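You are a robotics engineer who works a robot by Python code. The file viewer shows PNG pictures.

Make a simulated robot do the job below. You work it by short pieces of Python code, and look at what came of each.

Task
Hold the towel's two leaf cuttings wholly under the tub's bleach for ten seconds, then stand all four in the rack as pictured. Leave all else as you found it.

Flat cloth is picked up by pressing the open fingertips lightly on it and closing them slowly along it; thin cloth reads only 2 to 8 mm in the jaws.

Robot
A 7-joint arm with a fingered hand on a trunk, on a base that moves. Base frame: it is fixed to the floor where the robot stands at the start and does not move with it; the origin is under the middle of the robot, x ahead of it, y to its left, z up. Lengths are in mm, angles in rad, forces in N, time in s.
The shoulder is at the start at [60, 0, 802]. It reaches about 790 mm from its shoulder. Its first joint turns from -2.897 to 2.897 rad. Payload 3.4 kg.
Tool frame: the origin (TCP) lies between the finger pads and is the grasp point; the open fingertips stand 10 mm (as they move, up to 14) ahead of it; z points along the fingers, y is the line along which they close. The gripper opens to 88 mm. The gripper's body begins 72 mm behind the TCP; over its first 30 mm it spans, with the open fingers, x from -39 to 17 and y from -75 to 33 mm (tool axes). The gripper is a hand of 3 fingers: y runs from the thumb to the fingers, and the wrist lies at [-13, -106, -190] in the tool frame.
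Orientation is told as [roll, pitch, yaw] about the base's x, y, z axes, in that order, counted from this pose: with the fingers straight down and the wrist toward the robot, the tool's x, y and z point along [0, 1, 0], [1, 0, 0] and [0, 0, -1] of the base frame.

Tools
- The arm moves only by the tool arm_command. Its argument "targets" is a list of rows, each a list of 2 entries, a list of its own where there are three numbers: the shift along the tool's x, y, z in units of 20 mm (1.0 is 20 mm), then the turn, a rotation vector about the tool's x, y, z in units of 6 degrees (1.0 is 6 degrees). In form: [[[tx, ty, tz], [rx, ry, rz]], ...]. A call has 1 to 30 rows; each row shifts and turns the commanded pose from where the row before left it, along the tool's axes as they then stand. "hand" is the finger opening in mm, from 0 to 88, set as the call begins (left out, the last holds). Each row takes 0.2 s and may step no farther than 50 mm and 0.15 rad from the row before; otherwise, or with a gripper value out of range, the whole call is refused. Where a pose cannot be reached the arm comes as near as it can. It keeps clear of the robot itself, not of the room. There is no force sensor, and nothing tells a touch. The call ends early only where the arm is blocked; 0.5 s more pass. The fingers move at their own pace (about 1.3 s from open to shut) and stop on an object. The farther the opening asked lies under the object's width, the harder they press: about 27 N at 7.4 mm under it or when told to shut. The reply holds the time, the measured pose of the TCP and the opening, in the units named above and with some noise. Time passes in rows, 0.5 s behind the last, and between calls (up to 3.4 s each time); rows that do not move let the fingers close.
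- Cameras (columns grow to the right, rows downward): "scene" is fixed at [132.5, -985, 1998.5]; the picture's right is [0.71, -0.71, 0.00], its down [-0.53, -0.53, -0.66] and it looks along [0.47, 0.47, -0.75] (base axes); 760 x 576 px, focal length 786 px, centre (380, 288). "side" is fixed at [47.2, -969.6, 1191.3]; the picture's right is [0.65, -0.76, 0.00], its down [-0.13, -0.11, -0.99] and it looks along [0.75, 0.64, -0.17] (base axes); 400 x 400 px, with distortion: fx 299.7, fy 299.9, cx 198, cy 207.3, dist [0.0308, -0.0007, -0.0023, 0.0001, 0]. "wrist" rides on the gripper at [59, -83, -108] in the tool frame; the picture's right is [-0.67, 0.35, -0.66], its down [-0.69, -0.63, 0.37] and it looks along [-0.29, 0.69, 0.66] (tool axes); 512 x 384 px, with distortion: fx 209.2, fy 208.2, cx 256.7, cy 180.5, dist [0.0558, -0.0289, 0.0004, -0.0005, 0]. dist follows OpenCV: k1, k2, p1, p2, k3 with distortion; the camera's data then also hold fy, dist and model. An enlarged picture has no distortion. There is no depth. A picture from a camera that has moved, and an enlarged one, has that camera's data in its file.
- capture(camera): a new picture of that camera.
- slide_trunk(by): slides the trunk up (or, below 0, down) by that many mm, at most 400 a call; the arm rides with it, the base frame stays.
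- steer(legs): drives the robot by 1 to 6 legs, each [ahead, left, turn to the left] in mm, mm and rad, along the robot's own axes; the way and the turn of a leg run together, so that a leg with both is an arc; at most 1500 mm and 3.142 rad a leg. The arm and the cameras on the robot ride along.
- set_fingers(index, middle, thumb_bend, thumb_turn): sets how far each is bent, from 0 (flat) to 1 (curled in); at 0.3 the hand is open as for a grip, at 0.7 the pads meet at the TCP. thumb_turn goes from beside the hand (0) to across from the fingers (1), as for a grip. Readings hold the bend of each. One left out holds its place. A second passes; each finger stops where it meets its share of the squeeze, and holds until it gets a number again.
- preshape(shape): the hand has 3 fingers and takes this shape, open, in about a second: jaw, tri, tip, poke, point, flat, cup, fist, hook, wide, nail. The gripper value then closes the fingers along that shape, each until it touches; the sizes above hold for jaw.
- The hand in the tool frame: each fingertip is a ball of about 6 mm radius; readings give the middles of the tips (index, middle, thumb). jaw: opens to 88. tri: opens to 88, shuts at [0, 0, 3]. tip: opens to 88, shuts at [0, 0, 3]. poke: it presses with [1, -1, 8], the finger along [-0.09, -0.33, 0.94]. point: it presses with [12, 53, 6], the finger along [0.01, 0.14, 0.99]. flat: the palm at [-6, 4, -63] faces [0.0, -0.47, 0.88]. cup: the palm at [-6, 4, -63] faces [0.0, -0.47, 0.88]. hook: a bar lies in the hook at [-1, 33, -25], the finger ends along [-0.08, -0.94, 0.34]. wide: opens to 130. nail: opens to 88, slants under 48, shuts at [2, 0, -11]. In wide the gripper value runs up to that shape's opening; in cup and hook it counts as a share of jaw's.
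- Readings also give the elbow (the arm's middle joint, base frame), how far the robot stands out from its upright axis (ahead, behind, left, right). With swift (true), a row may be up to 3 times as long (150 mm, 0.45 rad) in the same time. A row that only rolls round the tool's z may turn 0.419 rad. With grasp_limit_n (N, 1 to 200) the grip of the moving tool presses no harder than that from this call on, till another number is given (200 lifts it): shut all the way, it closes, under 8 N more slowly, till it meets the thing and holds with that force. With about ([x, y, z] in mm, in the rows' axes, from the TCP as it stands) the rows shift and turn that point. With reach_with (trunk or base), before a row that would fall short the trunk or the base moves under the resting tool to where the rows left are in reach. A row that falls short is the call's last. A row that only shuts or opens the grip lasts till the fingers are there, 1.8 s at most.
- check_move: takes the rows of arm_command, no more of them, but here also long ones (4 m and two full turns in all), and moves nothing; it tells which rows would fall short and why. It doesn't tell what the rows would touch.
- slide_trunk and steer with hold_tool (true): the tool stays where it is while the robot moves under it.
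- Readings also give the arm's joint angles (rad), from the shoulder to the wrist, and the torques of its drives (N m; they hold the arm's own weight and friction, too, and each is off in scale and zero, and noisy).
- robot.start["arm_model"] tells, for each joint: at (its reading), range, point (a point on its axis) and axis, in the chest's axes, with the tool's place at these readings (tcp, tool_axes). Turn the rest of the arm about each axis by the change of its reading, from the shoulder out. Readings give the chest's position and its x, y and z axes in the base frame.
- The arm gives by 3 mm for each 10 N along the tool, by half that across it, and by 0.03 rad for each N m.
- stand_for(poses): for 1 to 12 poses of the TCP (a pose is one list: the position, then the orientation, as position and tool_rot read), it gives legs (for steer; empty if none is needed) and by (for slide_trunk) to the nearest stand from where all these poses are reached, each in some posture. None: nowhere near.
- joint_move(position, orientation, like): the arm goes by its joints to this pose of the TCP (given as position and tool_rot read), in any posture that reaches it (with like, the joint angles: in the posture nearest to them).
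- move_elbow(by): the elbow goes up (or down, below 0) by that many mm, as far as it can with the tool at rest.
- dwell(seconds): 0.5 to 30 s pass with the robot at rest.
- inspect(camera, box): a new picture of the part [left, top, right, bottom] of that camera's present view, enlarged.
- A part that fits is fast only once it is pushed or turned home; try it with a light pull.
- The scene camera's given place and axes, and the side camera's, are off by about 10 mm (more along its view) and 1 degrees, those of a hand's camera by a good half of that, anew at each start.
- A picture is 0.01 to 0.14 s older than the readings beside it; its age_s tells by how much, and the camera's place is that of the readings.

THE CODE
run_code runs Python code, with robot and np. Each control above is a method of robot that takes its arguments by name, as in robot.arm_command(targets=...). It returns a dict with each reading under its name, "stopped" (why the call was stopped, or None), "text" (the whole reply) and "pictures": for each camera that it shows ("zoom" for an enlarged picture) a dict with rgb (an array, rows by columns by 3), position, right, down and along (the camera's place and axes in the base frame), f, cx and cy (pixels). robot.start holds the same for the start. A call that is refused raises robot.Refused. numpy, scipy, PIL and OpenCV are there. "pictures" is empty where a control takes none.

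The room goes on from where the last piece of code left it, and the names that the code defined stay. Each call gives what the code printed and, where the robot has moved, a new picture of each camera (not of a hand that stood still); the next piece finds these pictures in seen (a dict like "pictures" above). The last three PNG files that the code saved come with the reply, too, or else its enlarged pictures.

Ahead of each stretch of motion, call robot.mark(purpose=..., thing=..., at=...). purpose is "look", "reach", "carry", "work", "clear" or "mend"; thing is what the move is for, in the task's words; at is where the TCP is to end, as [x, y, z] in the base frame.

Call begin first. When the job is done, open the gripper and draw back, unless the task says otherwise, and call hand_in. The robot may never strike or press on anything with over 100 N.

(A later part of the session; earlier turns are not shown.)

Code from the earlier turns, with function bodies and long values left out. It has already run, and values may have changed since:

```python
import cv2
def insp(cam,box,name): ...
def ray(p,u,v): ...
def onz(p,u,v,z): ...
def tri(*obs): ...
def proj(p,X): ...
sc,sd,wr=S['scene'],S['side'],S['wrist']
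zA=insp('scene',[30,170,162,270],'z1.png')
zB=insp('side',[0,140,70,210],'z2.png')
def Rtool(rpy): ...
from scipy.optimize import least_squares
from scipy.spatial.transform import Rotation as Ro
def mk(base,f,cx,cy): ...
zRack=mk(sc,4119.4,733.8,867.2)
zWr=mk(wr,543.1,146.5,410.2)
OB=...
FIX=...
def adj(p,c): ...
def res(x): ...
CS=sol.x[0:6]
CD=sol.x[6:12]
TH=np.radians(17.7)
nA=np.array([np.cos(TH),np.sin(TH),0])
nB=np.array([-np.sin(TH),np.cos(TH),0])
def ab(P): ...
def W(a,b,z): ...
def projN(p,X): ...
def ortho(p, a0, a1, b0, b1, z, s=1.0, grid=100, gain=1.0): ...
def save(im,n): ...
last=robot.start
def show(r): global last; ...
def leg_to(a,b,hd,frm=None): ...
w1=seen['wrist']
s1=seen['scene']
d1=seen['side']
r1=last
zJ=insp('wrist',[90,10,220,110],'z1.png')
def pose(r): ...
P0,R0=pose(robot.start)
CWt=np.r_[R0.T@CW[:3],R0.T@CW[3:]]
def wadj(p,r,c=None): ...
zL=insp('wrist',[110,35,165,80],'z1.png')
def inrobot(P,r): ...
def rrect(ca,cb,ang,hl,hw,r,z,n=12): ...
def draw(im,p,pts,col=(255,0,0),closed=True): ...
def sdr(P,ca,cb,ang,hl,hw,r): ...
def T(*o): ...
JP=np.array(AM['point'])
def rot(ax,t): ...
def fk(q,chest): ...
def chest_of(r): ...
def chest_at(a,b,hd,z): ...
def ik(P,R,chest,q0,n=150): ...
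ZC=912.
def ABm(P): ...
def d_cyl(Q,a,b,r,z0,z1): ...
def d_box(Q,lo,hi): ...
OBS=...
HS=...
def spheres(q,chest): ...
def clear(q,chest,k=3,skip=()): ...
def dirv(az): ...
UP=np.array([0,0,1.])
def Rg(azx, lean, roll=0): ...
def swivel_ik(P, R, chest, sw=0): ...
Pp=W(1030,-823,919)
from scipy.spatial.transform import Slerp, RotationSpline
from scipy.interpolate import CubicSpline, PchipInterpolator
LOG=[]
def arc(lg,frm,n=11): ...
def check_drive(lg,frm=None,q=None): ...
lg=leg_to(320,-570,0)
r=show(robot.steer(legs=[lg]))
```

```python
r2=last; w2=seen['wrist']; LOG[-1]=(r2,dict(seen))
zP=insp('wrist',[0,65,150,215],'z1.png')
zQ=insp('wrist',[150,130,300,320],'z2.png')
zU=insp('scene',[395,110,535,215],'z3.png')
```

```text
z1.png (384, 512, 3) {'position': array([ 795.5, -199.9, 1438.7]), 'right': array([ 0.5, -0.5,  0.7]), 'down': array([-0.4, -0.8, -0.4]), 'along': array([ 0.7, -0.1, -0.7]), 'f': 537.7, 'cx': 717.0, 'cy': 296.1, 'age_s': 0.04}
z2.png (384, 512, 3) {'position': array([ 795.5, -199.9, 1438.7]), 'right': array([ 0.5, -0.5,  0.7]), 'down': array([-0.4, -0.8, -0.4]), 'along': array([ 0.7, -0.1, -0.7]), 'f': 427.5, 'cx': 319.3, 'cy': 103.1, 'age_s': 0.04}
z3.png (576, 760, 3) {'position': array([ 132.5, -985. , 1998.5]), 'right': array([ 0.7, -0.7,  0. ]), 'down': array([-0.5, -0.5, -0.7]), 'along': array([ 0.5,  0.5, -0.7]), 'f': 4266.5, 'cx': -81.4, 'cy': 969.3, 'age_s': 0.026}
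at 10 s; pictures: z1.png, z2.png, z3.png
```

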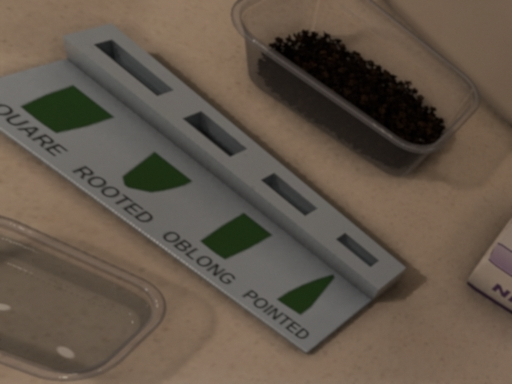

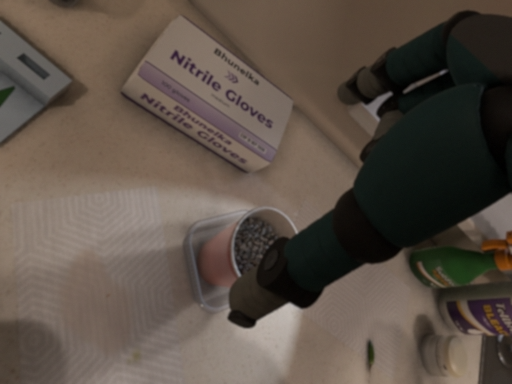

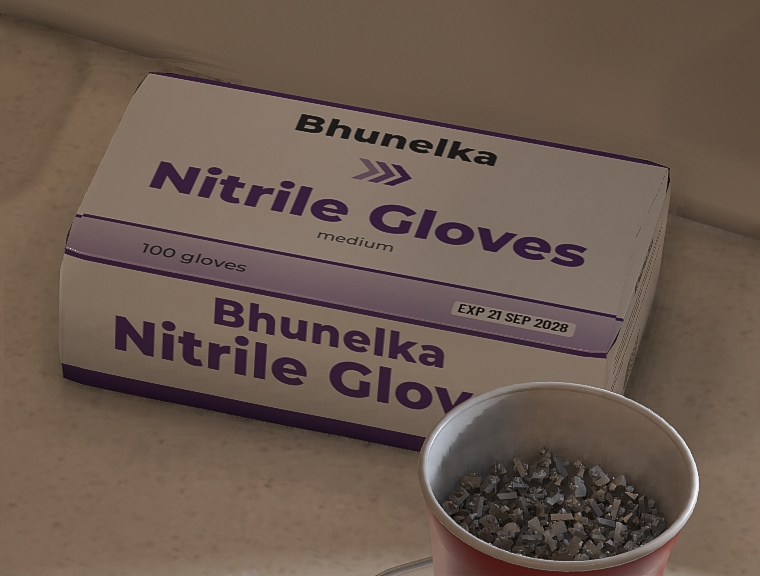

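```python
Mcam=R0.T@np.c_[wr['right'],wr['down'],wr['along']]; tcam=R0.T@(wr['position']-P0); print(tcam)
def toolof(p):
    R=np.c_[p['right'],p['down'],p['along']]@Mcam.T; return p['position']-R@tcam,R
def wadj(p,r=None,c=None):
    c=CWt if c is None else c
    P,R=toolof(p); return adj(p,np.r_[R@c[:3],R@c[3:]])
def add(n,*o): OB.setdefault(n,[]).extend(o)
add('rkTL',('wr',zP,65,37)); add('rkBL',('wr',zP,111,25)); add('rkBR',('wr',zP,405,267))
add('rkFR',('wr',zP,306,350),('sc',zRack,606,467))
add('pSq1',('wr',zP,74,86),('sc',zRack,140,200),('wr',zWr,147,148)); add('pSq2',('wr',zP,112,117),('sc',zRack,203,222),('wr',zWr,168,166))
add('pRo1',('wr',zP,156,152),('sc',zRack,271,248),('wr',zWr,195,194)); add('pRo2',('wr',zP,191,181),('sc',zRack,336,270),('wr',zWr,214,210))
add('pOb1',('wr',zP,243,213),('sc',zRack,425,291),('wr',zWr,240,231)); add('pOb2',('wr',zP,271,235),('sc',zRack,480,310))
add('pPo',('wr',zP,333,276),('sc',zRack,604,340))
add('s1a',('wr',zP,95,44),('sc',zRack,146,116)); add('s1c',('wr',zP,171,90),('sc',zRack,263,133))
add('s4a',('wr',zP,336,238),('sc',zRack,581,259)); add('s4c',('wr',zP,378,260),('sc',zRack,669,269))
add('g1',('wr',zQ,181,15),('sc',zU,150,72)); add('g2',('wr',zQ,293,101),('sc',zU,669,167)); add('g3',('wr',zQ,122,91),('sc',zU,63,378))
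add('sprt',('wr',zQ,370,339),('wr',zJ,344,298))
zTw=mk(sc,2515.0,108.0,409.6); zTw2=mk(sc,3482.3,-594.8,522.8)
add('tw1',('wr',zJ,78,298),('sc',zTw2,95,364)); add('smudge',('wr',zQ,137,356),('sc',zTw,340,393))
add('spoon',('wr',w1,244.5,175))
tips1=np.array(r1['position'])+np.array(r1['fingertips'])@Rtool(r1['tool_rot']).T
FIX2=list(FIX)
def BA(x0=None,verbose=True):
    global CS,CD,CWt,XP
    names=list(OB)
    def cams(x):
        def A(c,p): return adj(p,x[0:6]) if c=='sc' else adj(p,x[6:12]) if c=='sd' else wadj(p,c=x[12:18])
        cache={}
        def G(c,p):
            if id(p) not in cache: cache[id(p)]=A(c,p)
            return cache[id(p)]
        return G
    xc=np.r_[CS,CD,CWt]; G=cams(xc)
    X0=np.array([tri(*[(G(c,p),u,v) for c,p,u,v in OB[n]])[0] for n in names])
    lab=[]
    def res(x):
        G=cams(x); X=dict(zip(names,x[18:].reshape(-1,3))); r=[]; lab.clear()
        sg={'sc':0.5/786,'sd':0.5/300,'wr':0.7/209}
        for n in names:
            for c,p,u,v in OB[n]:
                r+=list((proj(G(c,p),X[n])-[u,v])/p['f']/sg[c]); lab.extend([n+c]*2)
        for c,p,u,v,T_ in FIX2:
            r+=list((proj(G(c,p),T_)-[u,v])/p['f']/(sg[c]*2 if c!='wr' else 0.007)); lab.extend(['fix'+c]*2)
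        for i,s,a in ((0,10,.0175),(6,10,.0175),(12,5,.009)):
            r+=list(x[i:i+3]/s)+list(x[i+3:i+6]/a)
        for a,b in (('h1L','h1R'),('h2L','h2R'),('h3L','h3R'),('h4L','h4R'),('rkBL','rkBR'),('rkBL','rkTL'),('s1a','s4c'),('s1a','rkBL'),('s1c','s4a'),('s1c','s1a'),('pSq1','pPo'),('pSq2','pOb2'),('pRo1','rkFR'),('pSq1','pSq2'),('pRo1','pRo2'),('pRo1','pOb1'),('pRo1','pSq1'),('tw1','smudge')): r.append((X[a][2]-X[b][2])/.5)
        for a,b in (('h1L','h4L'),('h1R','h4R'),('vT','vB'),('v2T','v2B'),('h2L','h3L'),('h2R','h3R')): r+=list((X[a][:2]-X[b][:2])/1.5)
        return np.array(r)
    s=least_squares(res,np.r_[xc,X0.ravel()],loss='soft_l1',x_scale='jac',max_nfev=25)
    CS,CD,CWt=s.x[:6],s.x[6:12],s.x[12:18]; XP=dict(zip(names,s.x[18:].reshape(-1,3)))
    print('cost',s.cost); 
    for c in (CS,CD,CWt): print(c[:3],np.degrees(c[3:]).round(2).tolist())
    f=res(s.x); print([(l,round(v,1)) for l,v in zip(lab,f) if abs(v)>1.5])
BA()
for n in ('rkTL','rkBL','rkBR','rkFR','pSq1','pPo','s1a','s1c','s4a','s4c','tw1','smudge','sprt','spoon','g3','ob1','ob2','ob3','sqc','rpc'): print(n,ab(XP[n]))
```

```text
[  58.7  -82.7 -108.5]
cost 30.847725010643043
[6.4 5.8 3.3] [0.73, 0.42, 1.0]
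[ 9.2  2.1 -3.4] [-0.45, -0.27, -0.34]
[  1.7 -11.   -8.1] [0.42, 0.14, -0.08]
[('rkTLwr', np.float64(8.5)), ('rkTLwr', np.float64(-7.6)), ('g3wr', np.float64(-1.5))]
rkTL [909.3 -92.  942.5]
rkBL [940.3 -91.9 942.7]
rkBR [ 942.7 -360.7  942.8]
rkFR [ 842.6 -361.8  919.7]
pSq1 [ 895.1 -112.2  919.8]
pPo [ 905.5 -326.   919.8]
s1a [ 919.9 -102.   942.7]
s1c [ 931.1 -150.7  942.7]
s4a [ 922.2 -307.3  942.7]
s4c [ 932.  -341.6  942.8]
tw1 [ 908.6 -724.5  911.4]
smudge [ 762.6 -615.4  911.4]
sprt [ 944.3 -929.9  916.7]
spoon [  602.8 -1066.2   915. ]
g3 [ 992.  -403.2  908.2]
ob1 [751.2 -71.5 921.4]
ob2 [ 799.3 -110.   921.1]
ob3 [ 772.  -139.5  919.8]
sqc [1019.8  262.2  921.6]
rpc [  740.7 -1048.    927.8]
at 10 s; pictures: none, as the robot has not moved
```

```python
OB['rkTL']=[o for o in OB['rkTL'] if o[1] is not zWr]
def path(way,start=None,v=38,w=0.12,nmin=3,n=None):
    P,R=start if start is not None else pose(last)
    Ps=[P]+[np.array(x[0],float) for x in way]; Rs=[R]+[x[1] for x in way]
    seg=[max(np.linalg.norm(Ps[i+1]-Ps[i])/v,np.linalg.norm(Ro.from_matrix(Rs[i].T@Rs[i+1]).as_rotvec())/w,1e-3) for i in range(len(way))]
    s=np.r_[0,np.cumsum(seg)]
    if len(way)>1:
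        fp=PchipInterpolator(s,ABm(np.array(Ps))); fP=lambda t: W(*fp(t))
    else: fP=lambda t: Ps[0]+(Ps[1]-Ps[0])*t/s[-1]
    fR=Slerp(s,Ro.from_matrix(np.array(Rs)))
    N=n or max(nmin,int(np.ceil(s[-1]+1.2)))
    while True:
        wgt=np.ones(N)
        if N>=3: wgt[0]=.55; wgt[-1]=.45
        if N>=7: wgt[0]=.4; wgt[1]=.8; wgt[-1]=.3; wgt[-2]=.7
        t=np.minimum(np.cumsum(wgt)/wgt.sum()*s[-1],s[-1])
        out=[(fP(x),fR(x).as_matrix()) for x in t]
        rows=[];p,r=P,R
        for p2,r2_ in out:
            rows.append([(r.T@(p2-p)/20).tolist(),(Ro.from_matrix(r.T@r2_).as_rotvec()/np.radians(6)).tolist()]); p,r=p2,r2_
        if max(np.linalg.norm(x[0]) for x in rows)<2.45 and max(np.linalg.norm(x[1]) for x in rows)<1.41: break
        N+=1
    return rows,out
def simpath(out,q=None,chest=None,skip=(),every=1):
    q=last['joint angles'] if q is None else q; chest=chest_of(last) if chest is None else chest
    for i,(p,r) in enumerate(out):
        q,ep,er=ik(p,r,chest,q)
        if i%every==0 or i==len(out)-1: print(i,ab(p).round(),'err',round(ep),round(er,2),np.round(q,2).tolist(),clear(q,chest,2,skip))
    return q
def go(way,hand=None,lim=None,extra=0,**k):
    rows,out=path(way,**k); rows+=[[[0,0,0],[0,0,0]]]*extra
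    kw={}
    if hand is not None: kw['hand']=hand
    if lim is not None: kw['grasp_limit_n']=lim
    assert len(rows)<=30,len(rows)
    r=show(robot.arm_command(targets=rows,**kw))
    P,R=pose(r); print('miss',ab(P-way[-1][0]),np.degrees(Ro.from_matrix(R@way[-1][1].T).as_rotvec()).round(1),'tips',r['fingertips'],r['bend'])
    if r['stopped']: print(r['text'])
    return r
Rp=Rg(23,27)
way=[(W(930,-720,1190),Rg(45,18)),(W(1008,-818,1020),Rp)]
rows,out=path(way); print(len(rows)); q=simpath(out,every=2)
print(robot.check_move(targets=rows)['text'])
```

```text
15
0 [ 789. -505. 1326.] err 0 0.0 [-0.12, 0.08, 0.07, 0.97, -0.13, 1.46, 0.2] [(182, 'blackpot', 0), (184, 'counter', 0)]
2 [ 827. -566. 1302.] err 0 0.0 [-0.02, 0.11, -0.02, 1.03, -0.07, 1.33, 0.24] [(150, 'leaves', 15), (182, 'blackpot', 0)]
4 [ 866. -627. 1268.] err 0 0.0 [0.07, 0.19, -0.09, 1.07, -0.02, 1.19, 0.33] [(95, 'leaves', 13), (182, 'blackpot', 0)]
6 [ 903. -681. 1227.] err 0 0.0 [0.13, 0.31, -0.15, 1.07, 0.01, 1.07, 0.45] [(52, 'leaves', 13), (182, 'blackpot', 0)]
8 [ 936. -728. 1181.] err 0 0.0 [0.17, 0.45, -0.19, 1.03, 0.03, 0.96, 0.6] [(31, 'leaves', 13), (174, 'cup', 22)]
10 [ 967. -769. 1124.] err 0 0.0 [0.2, 0.59, -0.23, 1.03, 0.04, 0.8, 0.72] [(24, 'leaves', 13), (130, 'cup', 22)]
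12 [ 995. -803. 1057.] err 0 0.0 [0.2, 0.77, -0.29, 0.98, 0.04, 0.66, 0.89] [(20, 'leaves', 10), (106, 'cup', 22)]
14 [1008. -818. 1020.] err 0 0.0 [0.2, 0.88, -0.32, 0.93, 0.05, 0.6, 0.98] [(21, 'leaves', 10), (97, 'cup', 15)]
every row is in reach
fingertips at the last pose, as now bent (base frame): [[1241.0, -510.0, 1018.0], [1189.0, -488.0, 1051.0], [1177.0, -436.0, 1019.0]]
at 10 s; pictures: scene, wrist, side
```

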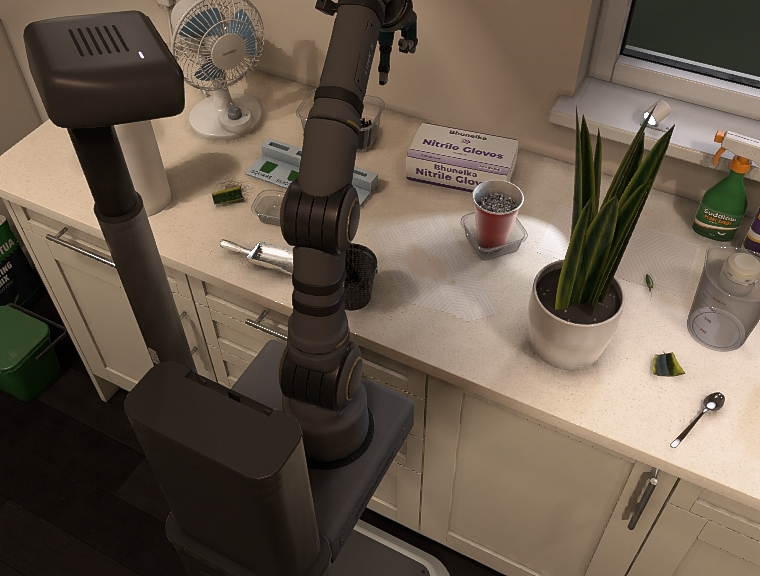

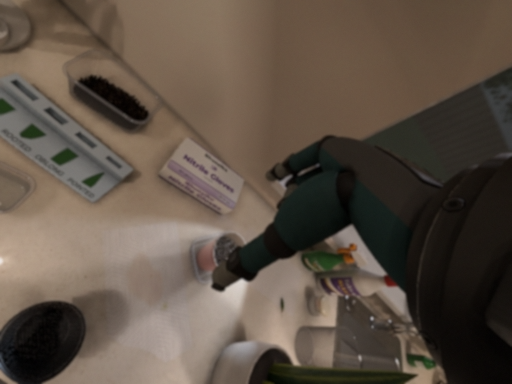

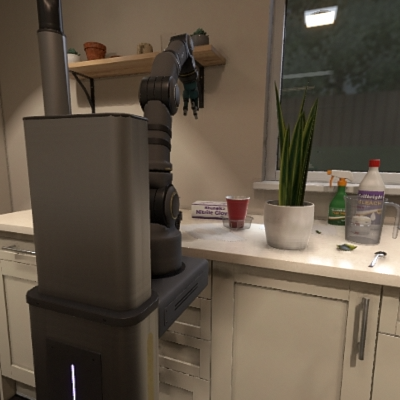

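```python
def wcam(P,R):
    C=R@Mcam; p=dict(wr); p.update(position=P+R@tcam,right=C[:,0],down=C[:,1],along=C[:,2]); return wadj(p)
zLa=wadj(mk(w1,1814.2,1264.3,1239.0))
LP=[onz(zLa,u,v,z) for u,v,z in ((128,102,917),(143,102,917),(329,255,920),(260,293,919))]
print([ab(x) for x in LP])
for Pq in (W(1008,-818,1020),W(1000,-800,1020),W(990,-815,1010),W(1000,-790,1000),W(985,-800,1010)):
    c=wcam(Pq,Rp); print(ab(Pq),[proj(c,x).round() for x in LP],'thumb',proj(c,Pq+Rp@[0,-32,6]).round(),proj(c,Pq+Rp@[0,-36,-30]).round(),'idx',proj(c,Pq+Rp@[0,32,6]).round())
```

```text
[array([1056.5, -794.3,  917. ]), array([1058.3, -799.5,  917. ]), array([1005.7, -845.4,  920. ]), array([ 982.6, -815.9,  919. ])]
[1008. -818. 1020.] [array([185., 241.]), array([188., 238.]), array([248., 247.]), array([243., 281.])] thumb [231. 250.] [265. 247.] idx [263. 188.]
[1000. -800. 1020.] [array([195., 227.]), array([197., 224.]), array([254., 233.]), array([250., 264.])] thumb [231. 250.] [265. 247.] idx [263. 188.]
[ 990. -815. 1010.] [array([178., 224.]), array([181., 220.]), array([242., 230.]), array([236., 262.])] thumb [231. 250.] [265. 247.] idx [263. 188.]
[1000. -790. 1000.] [array([203., 214.]), array([206., 211.]), array([264., 221.]), array([261., 251.])] thumb [231. 250.] [265. 247.] idx [263. 188.]
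[ 985. -800. 1010.] [array([188., 214.]), array([191., 211.]), array([248., 221.]), array([243., 250.])] thumb [231. 250.] [265. 247.] idx [263. 188.]
at 10 s; pictures: none, as the robot has not moved
```

```python
way=[(W(925,-680,1170),Rg(45,18)),(W(992,-793,1000),Rp)]
rows,out=path(way); q=simpath(out,every=3)
r=go(way,hand=48)
```

```text
0 [ 790. -502. 1323.] err 0 0.0 [-0.13, 0.07, 0.07, 0.98, -0.14, 1.45, 0.21] [(182, 'blackpot', 0), (184, 'counter', 0)]
3 [ 850. -576. 1270.] err 0 0.0 [-0.02, 0.12, -0.03, 1.14, -0.1, 1.2, 0.36] [(140, 'leaves', 13), (182, 'blackpot', 0)]
6 [ 904. -649. 1203.] err 0 0.0 [0.06, 0.25, -0.12, 1.22, -0.09, 0.98, 0.59] [(85, 'leaves', 13), (182, 'blackpot', 0)]
9 [ 948. -716. 1126.] err 0 0.0 [0.11, 0.43, -0.2, 1.24, -0.08, 0.76, 0.8] [(53, 'leaves', 13), (117, 'cup', 22)]
12 [ 983. -775. 1033.] err 0 0.0 [0.14, 0.67, -0.28, 1.21, -0.07, 0.54, 1.01] [(39, 'leaves', 13), (68, 'cup', 22)]
14 [ 992. -793. 1000.] err 0 0.0 [0.14, 0.77, -0.31, 1.17, -0.06, 0.48, 1.09] [(36, 'leaves', 10), (64, 'cup', 15)]
{'t': 13.8, 'stopped': None, 'position': [1186.4, -455.9, 998.8], 'tool_rot': [0.476, 0.002, -0.862], 'finger_gap': 46.8, 'joint angles': [0.141, 0.773, -0.314, 1.175, -0.04, 0.473, 1.075], 'robot x, y, heading': [481.4, -443.3, 0.307], 'stands out': [692.0, 279.0, 269.0, 275.0], 'trunk travel left (down, up)': [-545.0, 45.0]} ab [ 991.6 -795.   998.8] elbow [ 580.2 -611.7 1235.4]
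miss [-0.4 -2.  -1.2] [ 0.3 -0.1 -0.1] tips [[0.5, 29.8, 2.3], [-6.6, -3.0, -39.2], [-0.1, -30.0, 2.0]] [0.48, 0.93, 0.49, 1.0]
at 14 s; pictures: scene, wrist, side
```

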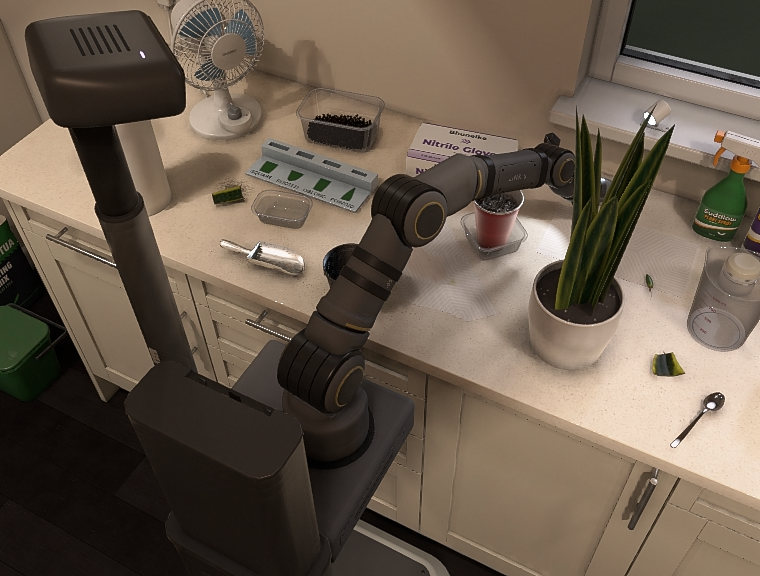

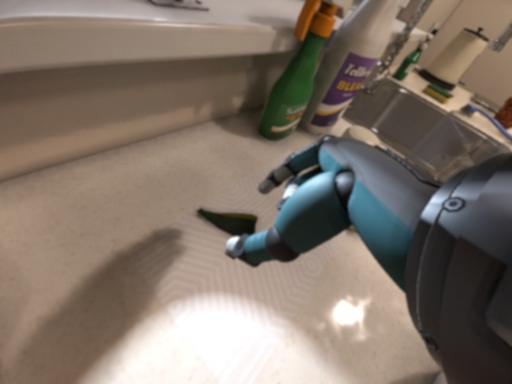

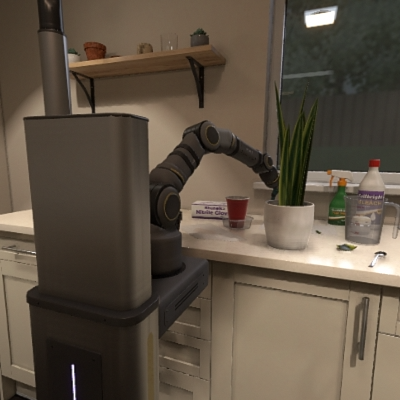

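```python
r3=last; w3=seen['wrist']; LOG.append((r3,dict(seen)))
z3=insp('wrist',[185,165,305,275],'z1.png')
def tipsW(r): P,R=pose(r); return P+np.array(r['fingertips'])@R.T
z3a=wadj(z3)
print([proj(z3a,t) for t in tipsW(r3)],[proj(z3a,x) for x in LP])
save(cv2.resize(np.clip(z3['rgb']*1.5,0,255).astype('u1'),None,fx=2,fy=2,interpolation=cv2.INTER_CUBIC),'z1.png')
z3b=insp('wrist',[380,10,512,160],'z2.png')
```

```text
z1.png (384, 512, 3) {'position': array([1134.6, -390.7, 1122.8]), 'right': array([-0.5, -0.8,  0.3]), 'down': array([-0.7,  0.2, -0.6]), 'along': array([ 0.5, -0.5, -0.7]), 'f': 733.7, 'cx': 296.4, 'cy': 54.4, 'age_s': 0.026}
[array([324.5,  80.2]), array([445.6, 147.1]), array([225.9, 286. ])] [array([ 85.1, 160.3]), array([ 95. , 148.7]), array([299.9, 184.9]), array([286.2, 288.7])]
z2.png (384, 512, 3) {'position': array([1134.6, -390.7, 1122.8]), 'right': array([-0.5, -0.8,  0.3]), 'down': array([-0.7,  0.2, -0.6]), 'along': array([ 0.5, -0.5, -0.7]), 'f': 516.2, 'cx': -215.7, 'cy': 433.7, 'age_s': 0.026}
at 14 s; pictures: z1.png, z2.png
```

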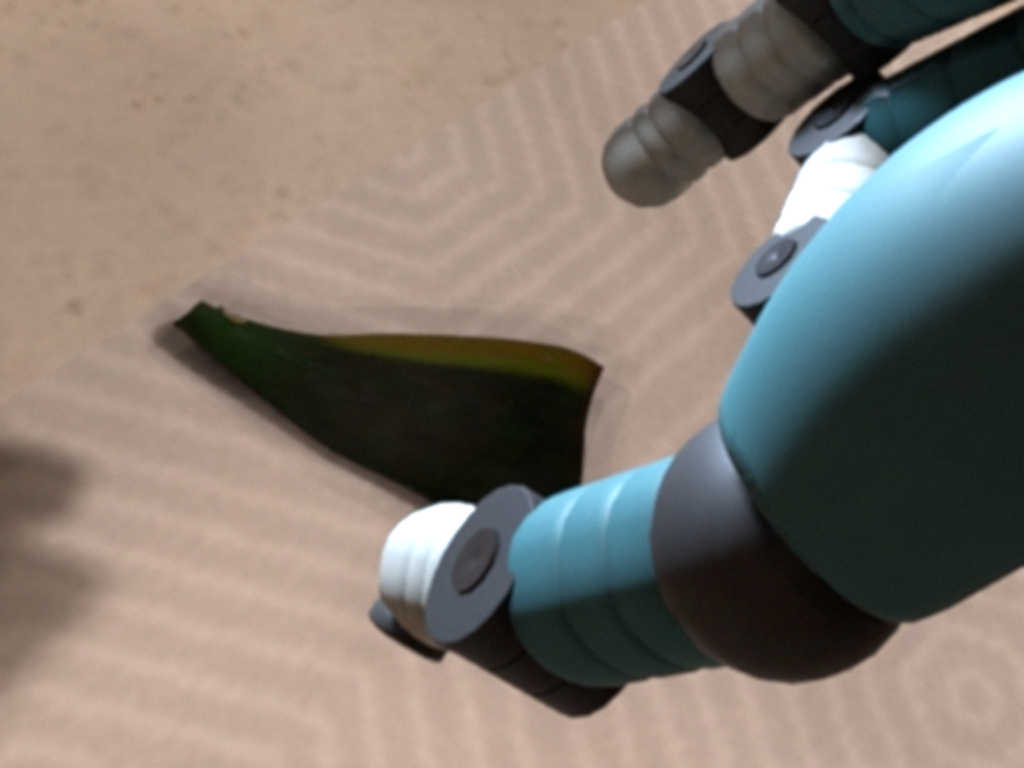

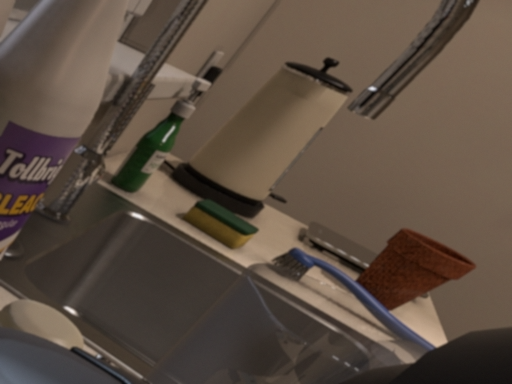

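```python
print(T((zLa,135,101),(z3a,95,155)),T((zLa,329,255),(z3a,301.5,184)))
Le=[(175,323),(250,390),(330,445),(430,500)]; Re=[(205,300),(260,322),(320,336),(430,334),(520,340),(575,350),(603,368)]
for z in (916,921):
    print(z,[ab(onz(z3a,u/2,v/2,z))[:2] for u,v in Le],[ab(onz(z3a,u/2,v/2,z))[:2] for u,v in Re])
a=np.hstack([ortho(p,960,1080,-875,-765,918,4,grid=20,gain=1.8) for p in (z3a,wadj(zL))]); save(a,'o1.png')
```

```text
(array([1055.1, -796.3,  919.6]), [0.7, 0.7]) (array([1005.4, -845.5,  920.5]), [0.3, 0.3])
916 [array([1056.1, -795.1]), array([1039.1, -797.4]), array([1023.8, -801.5]), array([1006.8, -808.1])] [array([1057. , -801.6]), array([1048.3, -806.4]), array([1040.4, -812.8]), array([1029.8, -828.3]), array([1019.5, -840.5]), array([1012.1, -847.2]), array([1006.5, -848.8])]
921 [array([1053.8, -793.1]), array([1037.2, -795.3]), array([1022.2, -799.3]), array([1005.6, -805.8])] [array([1054.6, -799.4]), array([1046.2, -804.1]), array([1038.5, -810.3]), array([1028. , -825.5]), array([1018. , -837.4]), array([1010.8, -844. ]), array([1005.3, -845.6])]
at 14 s; pictures: o1.png
```

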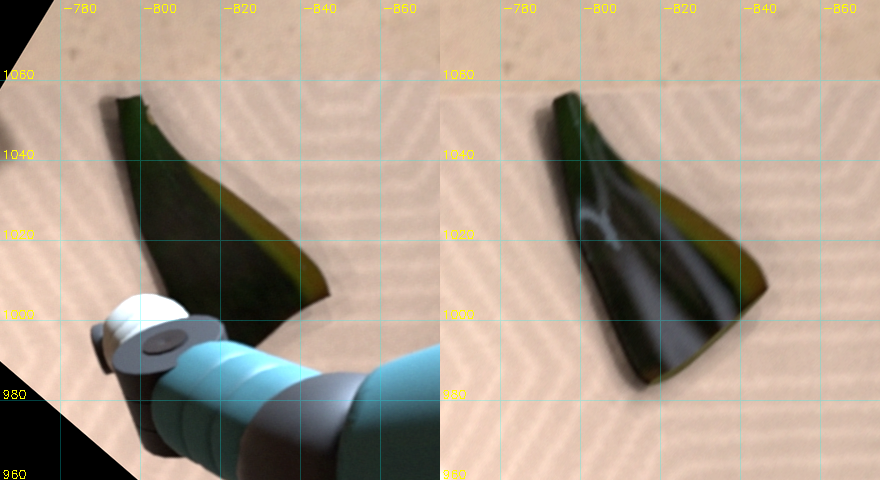

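```python
def ontoolx(p,u,v,x):
    P,R=toolof(p); o,d=ray(wadj(p),u,v); o=R.T@(o-P); d=R.T@d; return o+d*(x-o[0])/d[0]
print('thumb IP',ontoolx(z3,475/2,562/2,8),'MCP',ontoolx(z3,790/2,560/2,0),'nail',ontoolx(z3,405/2,635/2,0),'tip',ontoolx(z3,435/2,560/2,0))
print('index DIP',ontoolx(z3,692/2,57/2,9),'tip',ontoolx(z3,648/2,162/2,0.5),'PIP',ontoolx(w3,300,156,5),'MCP',ontoolx(w3,328,143,5))
# open hand from the start pictures (scene+side triangulation)
P0,R0=pose(robot.start); A_=adj(zA,CS); B_=adj(zB,CD)
for n,(u1,v1,u2,v2) in dict(thumbIP=(220,388,91,285),thumbMCP=(214,298,103,233),thumbCMC=(213,255,117,178),midDIP=(538,256,281,285),midPIP=(517,194,277,242),midMCP=(405,152,226,190),idxDIP=(484,246,251,282),idxPIP=(448,213,235,250)).items():
    print(n,R0.T@(tri((A_,u1,v1),(B_,u2,v2))[0]-P0))
def ontoolx0(p,u,v,x):
    o,d=ray(p,u,v); o=R0.T@(o-P0); d=R0.T@d; return o+d*(x-o[0])/d[0]
for n,(u,v,x) in dict(thTip=(85,319,0),thumbIP=(91,285,0),thumbMCP=(103,233,0),thumbCMC=(117,178,0),midTip=(276,307,-9),midDIP=(281,285,-9),midPIP=(277,242,-9),midMCP=(226,190,-9),idxTip=(261,301,5),idxDIP=(251,282,7),idxPIP=(235,250,8),idxMCP=(205,195,10)).items(): print(n,ontoolx0(B_,u,v,x))
```

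```text
thumb IP [  8.  -38.  -17.6] MCP [  0.  -37.2 -45. ] nail [  0.  -36.4   3.7] tip [  0.  -27.8   5.2]
index DIP [  9.   31.4 -13.1] tip [ 0.5 29.3  1.7] PIP [  5.   43.1 -36.7] MCP [  5.   39.  -61.9]
thumbIP [ -1.5 -45.6 -16.9]
thumbMCP [  1.5 -36.2 -44.8]
thumbCMC [-19.9 -35.9 -76. ]
midDIP [-9.9 53.9 -9.6]
midPIP [-10.2  53.7 -35.1]
midMCP [ -7.5  27.7 -66.5]
idxDIP [  4.3  43.5 -11.1]
idxPIP [  2.6  35.6 -30.7]
thTip [  0.  -49.8   1.7]
thumbIP [  0.  -45.3 -16.7]
thumbMCP [  0.  -36.9 -44.9]
thumbCMC [  0.  -27.3 -74.9]
midTip [-9.  49.6  3.1]
midDIP [-9.  53.5 -9.6]
midPIP [ -9.   53.  -35.1]
midMCP [ -9.   26.4 -66.6]
idxTip [ 5.  47.3  0.5]
idxDIP [  7.   43.2 -11. ]
idxPIP [  8.   35.9 -30.4]
idxMCP [ 10.   22.3 -63.1]
at 14 s; pictures: none, as the robot has not moved
```

```python
np.set_printoptions(precision=1)
for lean in (-28,-35):
    Re_=Rg(121,lean)
    way=[(W(1015,-805,985),Rg(75,-5)),(W(1020,-806,948),Re_),(W(1025.5,-814,920),Re_)]
    way[0]=(way[0][0],Slerp([0,1],Ro.from_matrix([pose(last)[1],Re_]))(0.55).as_matrix())
    rows,out=path(way); print(lean,len(rows)); q=simpath(out,every=2,skip=('counter',))
    print(robot.check_move(targets=rows)['text'])
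    c=wcam(way[1][0],Re_); print([proj(c,x).round() for x in LP])
```

```text
-28 18
0 [ 993. -796.  999.] err 0 0.0 [0.16, 0.78, -0.29, 1.16, -0.05, 0.46, 1.02] [(33, 'leaves', 10), (66, 'cup', 15)]
2 [1000. -799.  998.] err 0 0.0 [0.24, 0.8, -0.19, 1.12, -0.08, 0.43, 0.79] [(26, 'leaves', 10), (70, 'cup', 15)]
4 [1006. -802.  995.] err 0 0.0 [0.33, 0.82, -0.06, 1.08, -0.12, 0.4, 0.52] [(18, 'leaves', 9), (58, 'cup', 19)]
6 [1011. -804.  991.] err 0 0.0 [0.43, 0.86, 0.09, 1.03, -0.16, 0.39, 0.23] [(9, 'leaves', 9), (44, 'cup', 19)]
8 [1015. -805.  986.] err 0 0.0 [0.51, 0.91, 0.24, 0.97, -0.19, 0.41, -0.06] [(4, 'leaves', 9), (33, 'cup', 19)]
10 [1016. -805.  981.] err 0 0.0 [0.58, 0.96, 0.38, 0.92, -0.23, 0.45, -0.35] [(2, 'leaves', 8), (27, 'cup', 19)]
12 [1017. -805.  973.] err 0 0.0 [0.63, 1.02, 0.5, 0.87, -0.27, 0.5, -0.64] [(1, 'leaves', 9), (29, 'cup', 19)]
14 [1018. -806.  960.] err 0 0.0 [0.65, 1.09, 0.6, 0.8, -0.31, 0.57, -0.91] [(-2, 'leaves', 9), (41, 'cup', 19)]
16 [1023. -810.  933.] err 0 0.0 [0.64, 1.2, 0.65, 0.7, -0.34, 0.61, -1.11] [(-4, 'leaves', 8), (35, 'pot', 9)]
17 [1026. -814.  920.] err 0 0.0 [0.63, 1.25, 0.65, 0.64, -0.34, 0.62, -1.13] [(-5, 'leaves', 8), (23, 'pot', 9)]
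every row is in reach
fingertips at the last pose, as now bent (base frame): [[1245.0, -442.0, 918.0], [1213.0, -457.0, 959.0], [1205.0, -486.0, 919.0]]
[array([242., 189.]), array([244., 193.]), array([217., 265.]), array([190., 240.])]
-35 19
0 [ 993. -796.  999.] err 0 0.0 [0.15, 0.78, -0.3, 1.16, -0.05, 0.46, 1.03] [(33, 'leaves', 10), (66, 'cup', 15)]
2 [ 999. -798.  998.] err 0 0.0 [0.21, 0.8, -0.22, 1.13, -0.09, 0.42, 0.83] [(30, 'leaves', 10), (68, 'cup', 15)]
4 [1005. -801.  995.] err 0 0.0 [0.28, 0.82, -0.12, 1.1, -0.14, 0.39, 0.6] [(26, 'leaves', 9), (56, 'cup', 19)]
6 [1010. -803.  991.] err 0 0.0 [0.35, 0.84, -0.01, 1.07, -0.19, 0.36, 0.35] [(20, 'leaves', 9), (40, 'cup', 19)]
8 [1014. -805.  987.] err 0 0.0 [0.43, 0.87, 0.12, 1.04, -0.25, 0.34, 0.1] [(15, 'leaves', 9), (26, 'cup', 19)]
10 [1016. -805.  982.] err 0 0.0 [0.51, 0.9, 0.26, 1.02, -0.3, 0.34, -0.17] [(11, 'leaves', 9), (17, 'cup', 19)]
12 [1017. -805.  976.] err 0 0.0 [0.58, 0.93, 0.39, 1.01, -0.35, 0.35, -0.43] [(8, 'leaves', 8), (17, 'cup', 19)]
14 [1018. -806.  967.] err 0 0.0 [0.64, 0.98, 0.52, 0.99, -0.41, 0.38, -0.7] [(8, 'leaves', 7), (27, 'cup', 19)]
16 [1020. -806.  950.] err 0 0.0 [0.68, 1.05, 0.62, 0.95, -0.46, 0.42, -0.96] [(3, 'leaves', 9), (43, 'cup', 19)]
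18 [1026. -814.  920.] err 0 0.0 [0.68, 1.15, 0.64, 0.88, -0.48, 0.4, -1.03] [(-1, 'leaves', 9), (25, 'pot', 10)]
every row is in reach
fingertips at the last pose, as now bent (base frame): [[1245.0, -442.0, 918.0], [1209.0, -454.0, 958.0], [1205.0, -487.0, 920.0]]
[array([240., 186.]), array([241., 190.]), array([212., 261.]), array([190., 237.])]
at 14 s; pictures: scene, wrist, side
```

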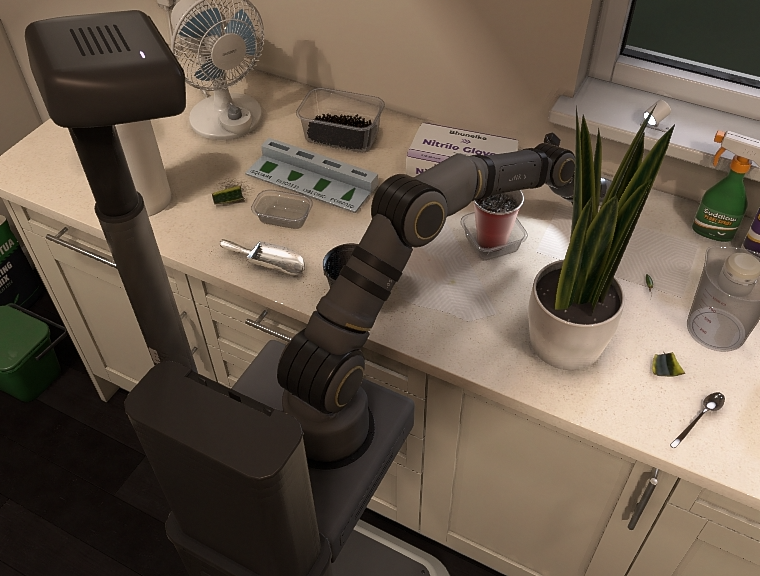

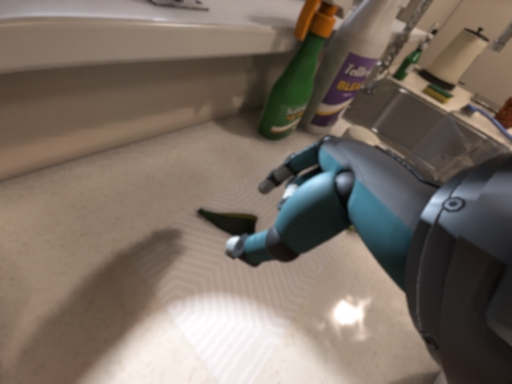

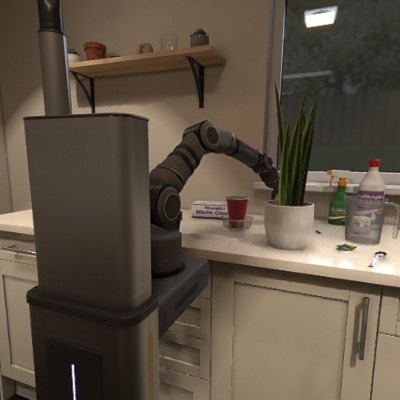

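```python
def gmask(p,thr=95):
    im=p['rgb'].astype(int); m=((im[...,1]>im[...,2]*1.35+2)&(im[...,1]>im[...,0]*0.88))|(im.sum(2)<45)
    return cv2.dilate(cv2.morphologyEx(m.astype('u1'),cv2.MORPH_CLOSE,np.ones((3,3),'u1')),np.ones((2,2),'u1'))
views=[adj(sc,CS),adj(sd,CD),wadj(w1),wadj(w2)]
ms=[gmask(v) for v in views]
A,B,Z=np.meshgrid(np.arange(600,860,4.),np.arange(-980,-720,4.),np.arange(1050,1420,5.),indexing='ij')
X=A[...,None]*nA+B[...,None]*nB+Z[...,None]*UP
occ=np.ones(A.shape,bool)
for v,m in zip(views,ms):
    u,vv=projN(v,X); ins=(u>=0)&(u<m.shape[1])&(vv>=0)&(vv<m.shape[0])
    occ&=np.where(ins,m[np.clip(vv.astype(int),0,m.shape[0]-1),np.clip(u.astype(int),0,m.shape[1]-1)]>0,True)
PL=np.c_[A[occ],B[occ],Z[occ]]
for z in range(1050,1420,40):
    s=PL[(PL[:,2]>=z)&(PL[:,2]<z+40)]
    if len(s): print(z,len(s),s[:,:2].min(0),s[:,:2].max(0),'max along az110',(s[:,0]-727)@[0]*0 if 0 else ((s[:,0]-727)*np.cos(np.radians(65))+(s[:,1]+852)*np.sin(np.radians(65))).max().round())
save(np.hstack([cv2.resize(np.where(m[...,None]>0,[255,0,0],v['rgb']).astype('u1'),(500,400)) for v,m in zip(views,ms)]),'o1.png')
```

```text
1050 3225 [ 664. -896.] [ 784. -816.] max along az110 36.0
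1090 3967 [ 632. -896.] [ 788. -816.] max along az110 36.0
1130 4379 [ 628. -896.] [ 796. -812.] max along az110 43.0
1170 4779 [ 648. -900.] [ 804. -812.] max along az110 47.0
1210 4731 [ 644. -904.] [ 804. -804.] max along az110 54.0
1250 4098 [ 644. -908.] [ 804. -800.] max along az110 61.0
1290 2315 [ 600. -908.] [ 832. -792.] max along az110 73.0
1330 684 [ 628. -908.] [ 796. -792.] max along az110 72.0
1370 56 [ 668. -876.] [ 856. -796.] max along az110 44.0
at 14 s; pictures: o1.png
```

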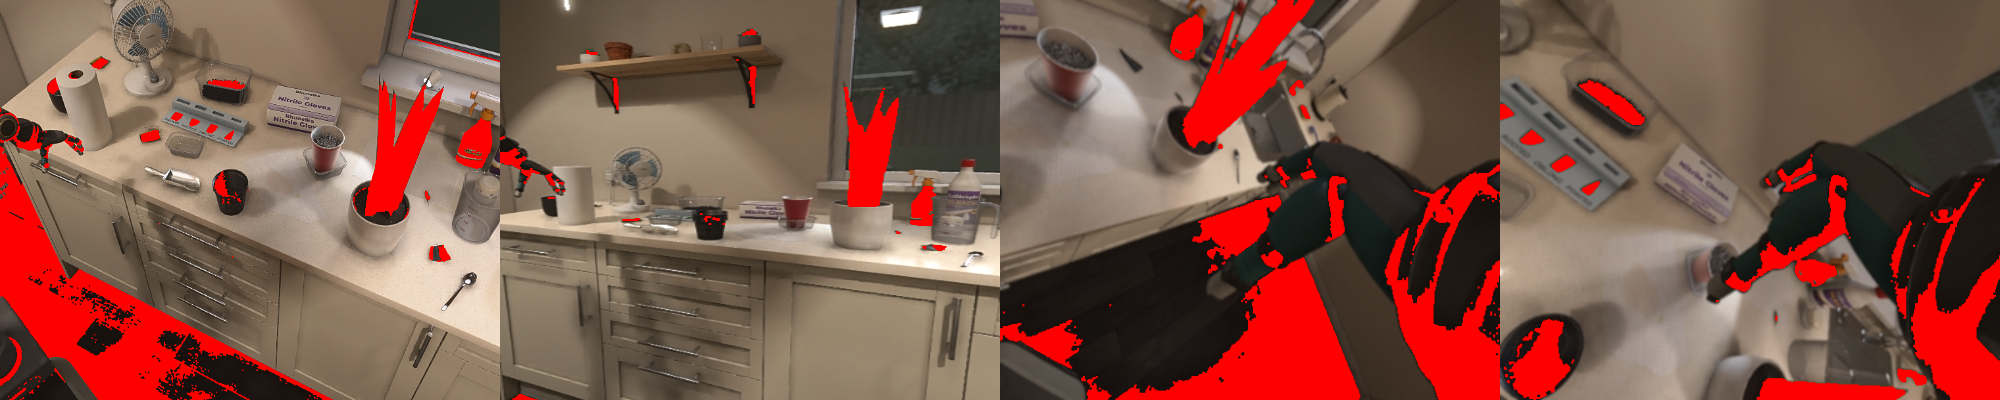

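```python
from scipy.spatial import cKDTree
KT=cKDTree(PL); OBS['leaves']=lambda Q:KT.query(Q)[0]-3
Re_=Rg(121,-33)
Rmid=Slerp([0,1],Ro.from_matrix([pose(last)[1],Re_]))(0.6).as_matrix()
way=[(W(1022,-806,992),Rmid)]
rows,out=path(way); q=simpath(out,every=2,skip=('counter',))
rows2,out2=path([(W(1022,-808,950),Re_),(W(1025.5,-814,920),Re_)],start=way[0]); simpath(out2,q=q,every=2,skip=('counter',))
r=go(way,hand=84)
print(clear(r['joint angles'],chest_of(r)))
```

```text
0 [ 993. -796.  999.] err 0 0.0 [0.16, 0.78, -0.3, 1.16, -0.05, 0.46, 1.03] [(65, 'cup', 15), (68, 'leaves', 10)]
2 [ 999. -798.  997.] err 0 0.0 [0.22, 0.79, -0.21, 1.14, -0.1, 0.42, 0.81] [(63, 'leaves', 10), (68, 'cup', 15)]
4 [1005. -800.  996.] err 0 0.0 [0.3, 0.81, -0.09, 1.1, -0.14, 0.39, 0.55] [(55, 'cup', 19), (58, 'leaves', 10)]
6 [1012. -802.  994.] err 0 0.0 [0.38, 0.85, 0.04, 1.04, -0.19, 0.38, 0.28] [(42, 'cup', 19), (51, 'leaves', 9)]
8 [1019. -805.  993.] err 0 0.0 [0.47, 0.9, 0.19, 0.97, -0.24, 0.39, -0.01] [(32, 'cup', 19), (42, 'leaves', 9)]
10 [1022. -806.  992.] err 0 0.0 [0.5, 0.93, 0.26, 0.93, -0.26, 0.41, -0.16] [(30, 'cup', 19), (37, 'leaves', 9)]
0 [1022. -806.  992.] err 0 0.0 [0.52, 0.93, 0.29, 0.93, -0.27, 0.42, -0.22] [(29, 'cup', 19), (36, 'leaves', 9)]
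2 [1022. -806.  987.] err 0 0.0 [0.57, 0.96, 0.41, 0.91, -0.3, 0.43, -0.47] [(26, 'cup', 19), (29, 'leaves', 9)]
4 [1022. -807.  974.] err 0 0.0 [0.63, 1.02, 0.52, 0.89, -0.34, 0.46, -0.75] [(23, 'leaves', 9), (31, 'cup', 19)]
6 [1022. -808.  953.] err 0 0.0 [0.67, 1.08, 0.62, 0.87, -0.39, 0.48, -1.02] [(22, 'leaves', 9), (46, 'cup', 19)]
8 [1026. -814.  920.] err 0 0.0 [0.66, 1.17, 0.63, 0.82, -0.4, 0.46, -1.08] [(21, 'leaves', 8), (26, 'pot', 10)]
{'t': 16.6, 'stopped': None, 'position': [1219.1, -456.5, 991.3], 'tool_rot': [-0.176, -0.229, 0.178], 'finger_gap': 80.4, 'joint angles': [0.497, 0.927, 0.251, 0.929, -0.246, 0.417, -0.171], 'robot x, y, heading': [481.4, -443.3, 0.307], 'stands out': [757.0, 279.0, 269.0, 274.0], 'trunk travel left (down, up)': [-545.0, 45.0]} ab [1022.6 -805.5  991.3] elbow [ 589.8 -676.  1201. ]
miss [ 0.6  0.5 -0.7] [-0.4  0.2  0. ] tips [[0.4, 48.7, 1.1], [-6.6, -3.0, -39.2], [0.8, -47.7, 2.0]] [0.31, 0.93, 0.35, 0.98]
[(30, 'cup', 19), (37, 'leaves', 9), (60, 'sill', 23)]
at 17 s; pictures: scene, wrist, side
```

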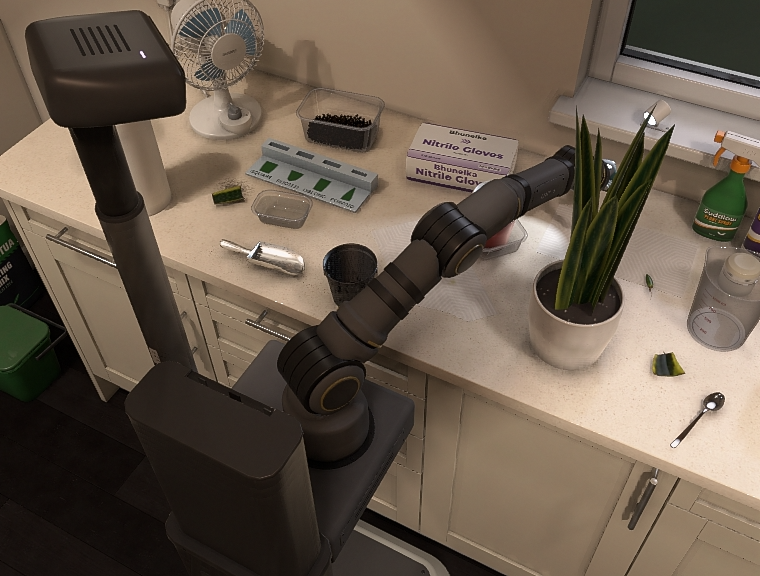

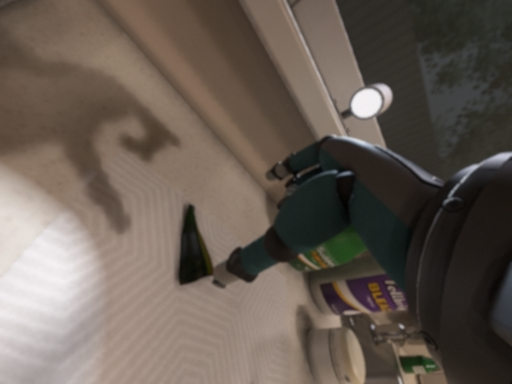

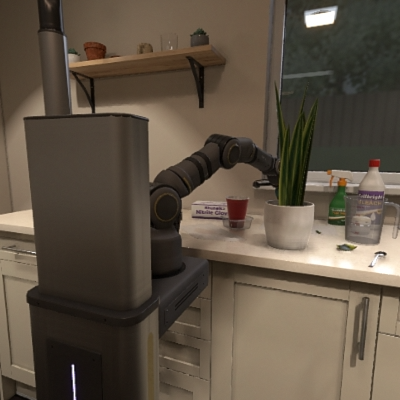

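```python
r4=last; w4=seen['wrist']; LOG.append((r4,dict(seen)))
def zoomw(box,name,gain=1.5,cam='wrist'):
    p=robot.inspect(camera=cam,box=box)['pictures']['zoom']
    k=2 if cam!='scene' else 1
    q=dict(p); q['rgb']=cv2.resize(p['rgb'],None,fx=k,fy=k,interpolation=cv2.INTER_CUBIC); q['f']=p['f']*k; q['cx']=p['cx']*k; q['cy']=p['cy']*k
    save(np.clip(q['rgb']*float(gain),0,255).astype('u1'),name); return q
z4=zoomw([140,190,260,300],'z1.png',1.7)
def planez(pa,pb,a0,a1,b0,b1,zs):
    out=[]
    for z in zs:
        I=[cv2.cvtColor(ortho(p,a0,a1,b0,b1,z,2,grid=0),cv2.COLOR_RGB2GRAY).astype('f4') for p in (pa,pb)]
        I=[cv2.GaussianBlur(i,(0,0),1.2)-cv2.GaussianBlur(i,(0,0),5) for i in I]
        m=cv2.matchTemplate(I[0],I[1][10:-10,10:-10],cv2.TM_CCOEFF_NORMED); k=np.unravel_index(m.argmax(),m.shape)
        out.append((z,round(float(m[10,10]),2),round(float(m.max()),2),(k[0]-10)/2,(k[1]-10)/2))
    return out
for o in planez(wadj(w3),wadj(w4),965,1075,-790,-735,range(906,920,2)): print(o)
save(np.hstack([ortho(wadj(p),940,1090,-880,-720,912,3.5,grid=20,gain=1.5) for p in (w3,w4)]),'o1.png')
```

```text
(906, 0.36, 0.63, np.float64(1.5), np.float64(-1.0))
(908, 0.5, 0.62, np.float64(1.0), np.float64(-0.5))
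(910, 0.58, 0.63, np.float64(0.0), np.float64(-0.5))
(912, 0.59, 0.63, np.float64(-0.5), np.float64(-0.5))
(914, 0.52, 0.61, np.float64(-1.5), np.float64(-0.5))
(916, 0.38, 0.61, np.float64(-2.0), np.float64(0.0))
(918, 0.21, 0.6, np.float64(-2.5), np.float64(0.0))
at 17 s; pictures: z1.png, o1.png
```

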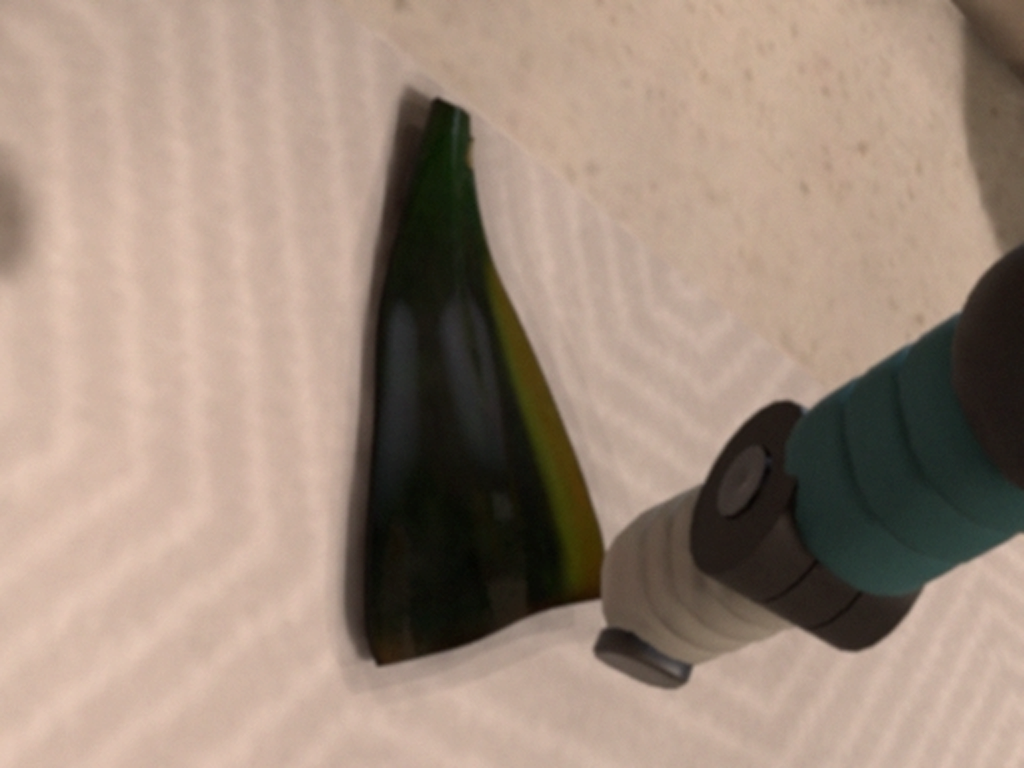

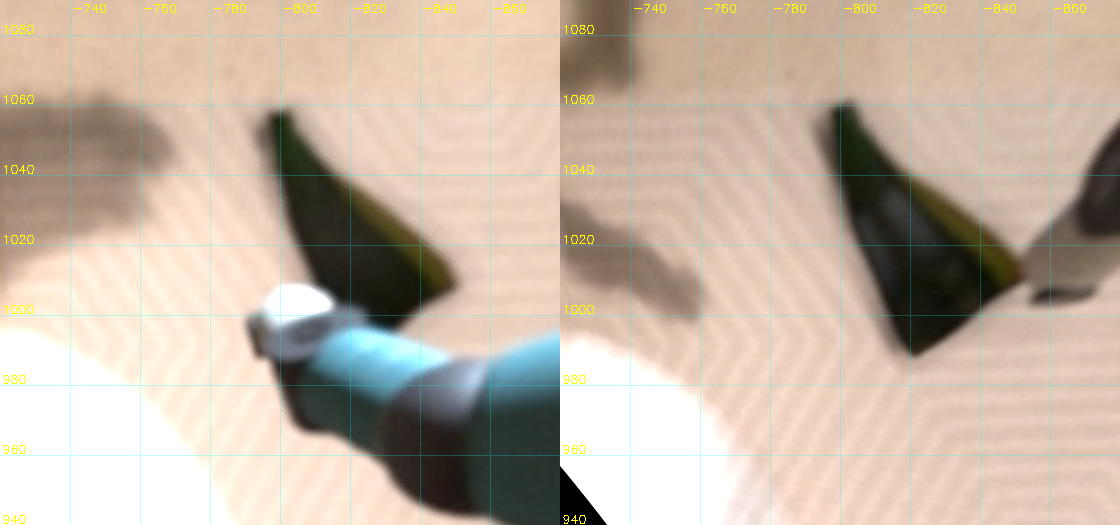

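```python
z4a=wadj(z4)
print(T((z3a,175/2,323/2),(z4a,436,97)),T((z3a,205/2,300/2),(z4a,467,111)),T((zLa,260,293),(z4a,378,665)),T((z3a,301.5,184),(z4a,612,597)))
for z in (913,916,919): print(z,[ab(onz(z4a,u,v,z))[:2] for u,v in ((378,665),(470,642),(520,618),(600,598))])
r=go([(W(1023,-811,946),Re_)])
print(clear(r['joint angles'],chest_of(r),skip=('counter',)))
r5=last; w5=r['pictures'].get('wrist'); z5=zoomw([175,150,305,295],'z1.png',1.7)
```

```text
(array([1056. , -795.1,  916.2]), [0.0, 0.0]) (array([1056.1, -800.2,  918. ]), [0.6, 0.6]) (array([ 985.5, -817.8,  916.5]), [0.6, 0.6]) (array([1004.8, -845.1,  922.5]), [0.5, 0.5])
913 [array([ 987.3, -820.9]), array([ 994.9, -832.8]), array([1000.8, -839.4]), array([1009., -852.])]
916 [array([ 986. , -818.9]), array([ 993.5, -830.5]), array([ 999.2, -837. ]), array([1007.3, -849.3])]
919 [array([ 984.7, -816.8]), array([ 992. , -828.2]), array([ 997.7, -834.6]), array([1005.6, -846.7])]
{'t': 18.8, 'stopped': None, 'position': [1220.0, -461.4, 948.0], 'tool_rot': [-0.575, -0.001, 0.851], 'finger_gap': 80.4, 'joint angles': [0.668, 1.105, 0.621, 0.852, -0.379, 0.492, -1.07], 'robot x, y, heading': [481.4, -443.3, 0.307], 'stands out': [753.0, 279.0, 269.0, 277.0], 'trunk travel left (down, up)': [-545.0, 45.0]} ab [1022.  -810.5  948. ] elbow [ 582.3 -707.  1166.4]
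miss [-1.   0.5  2. ] [0.1 0.  0.1] tips [[0.4, 48.7, 1.1], [-6.6, -3.0, -39.2], [0.8, -47.7, 2.0]] [0.31, 0.93, 0.35, 0.98]
[(20, 'leaves', 9), (46, 'pot', 10), (51, 'cup', 19)]
at 19 s; pictures: scene, wrist, side, z1.png
```

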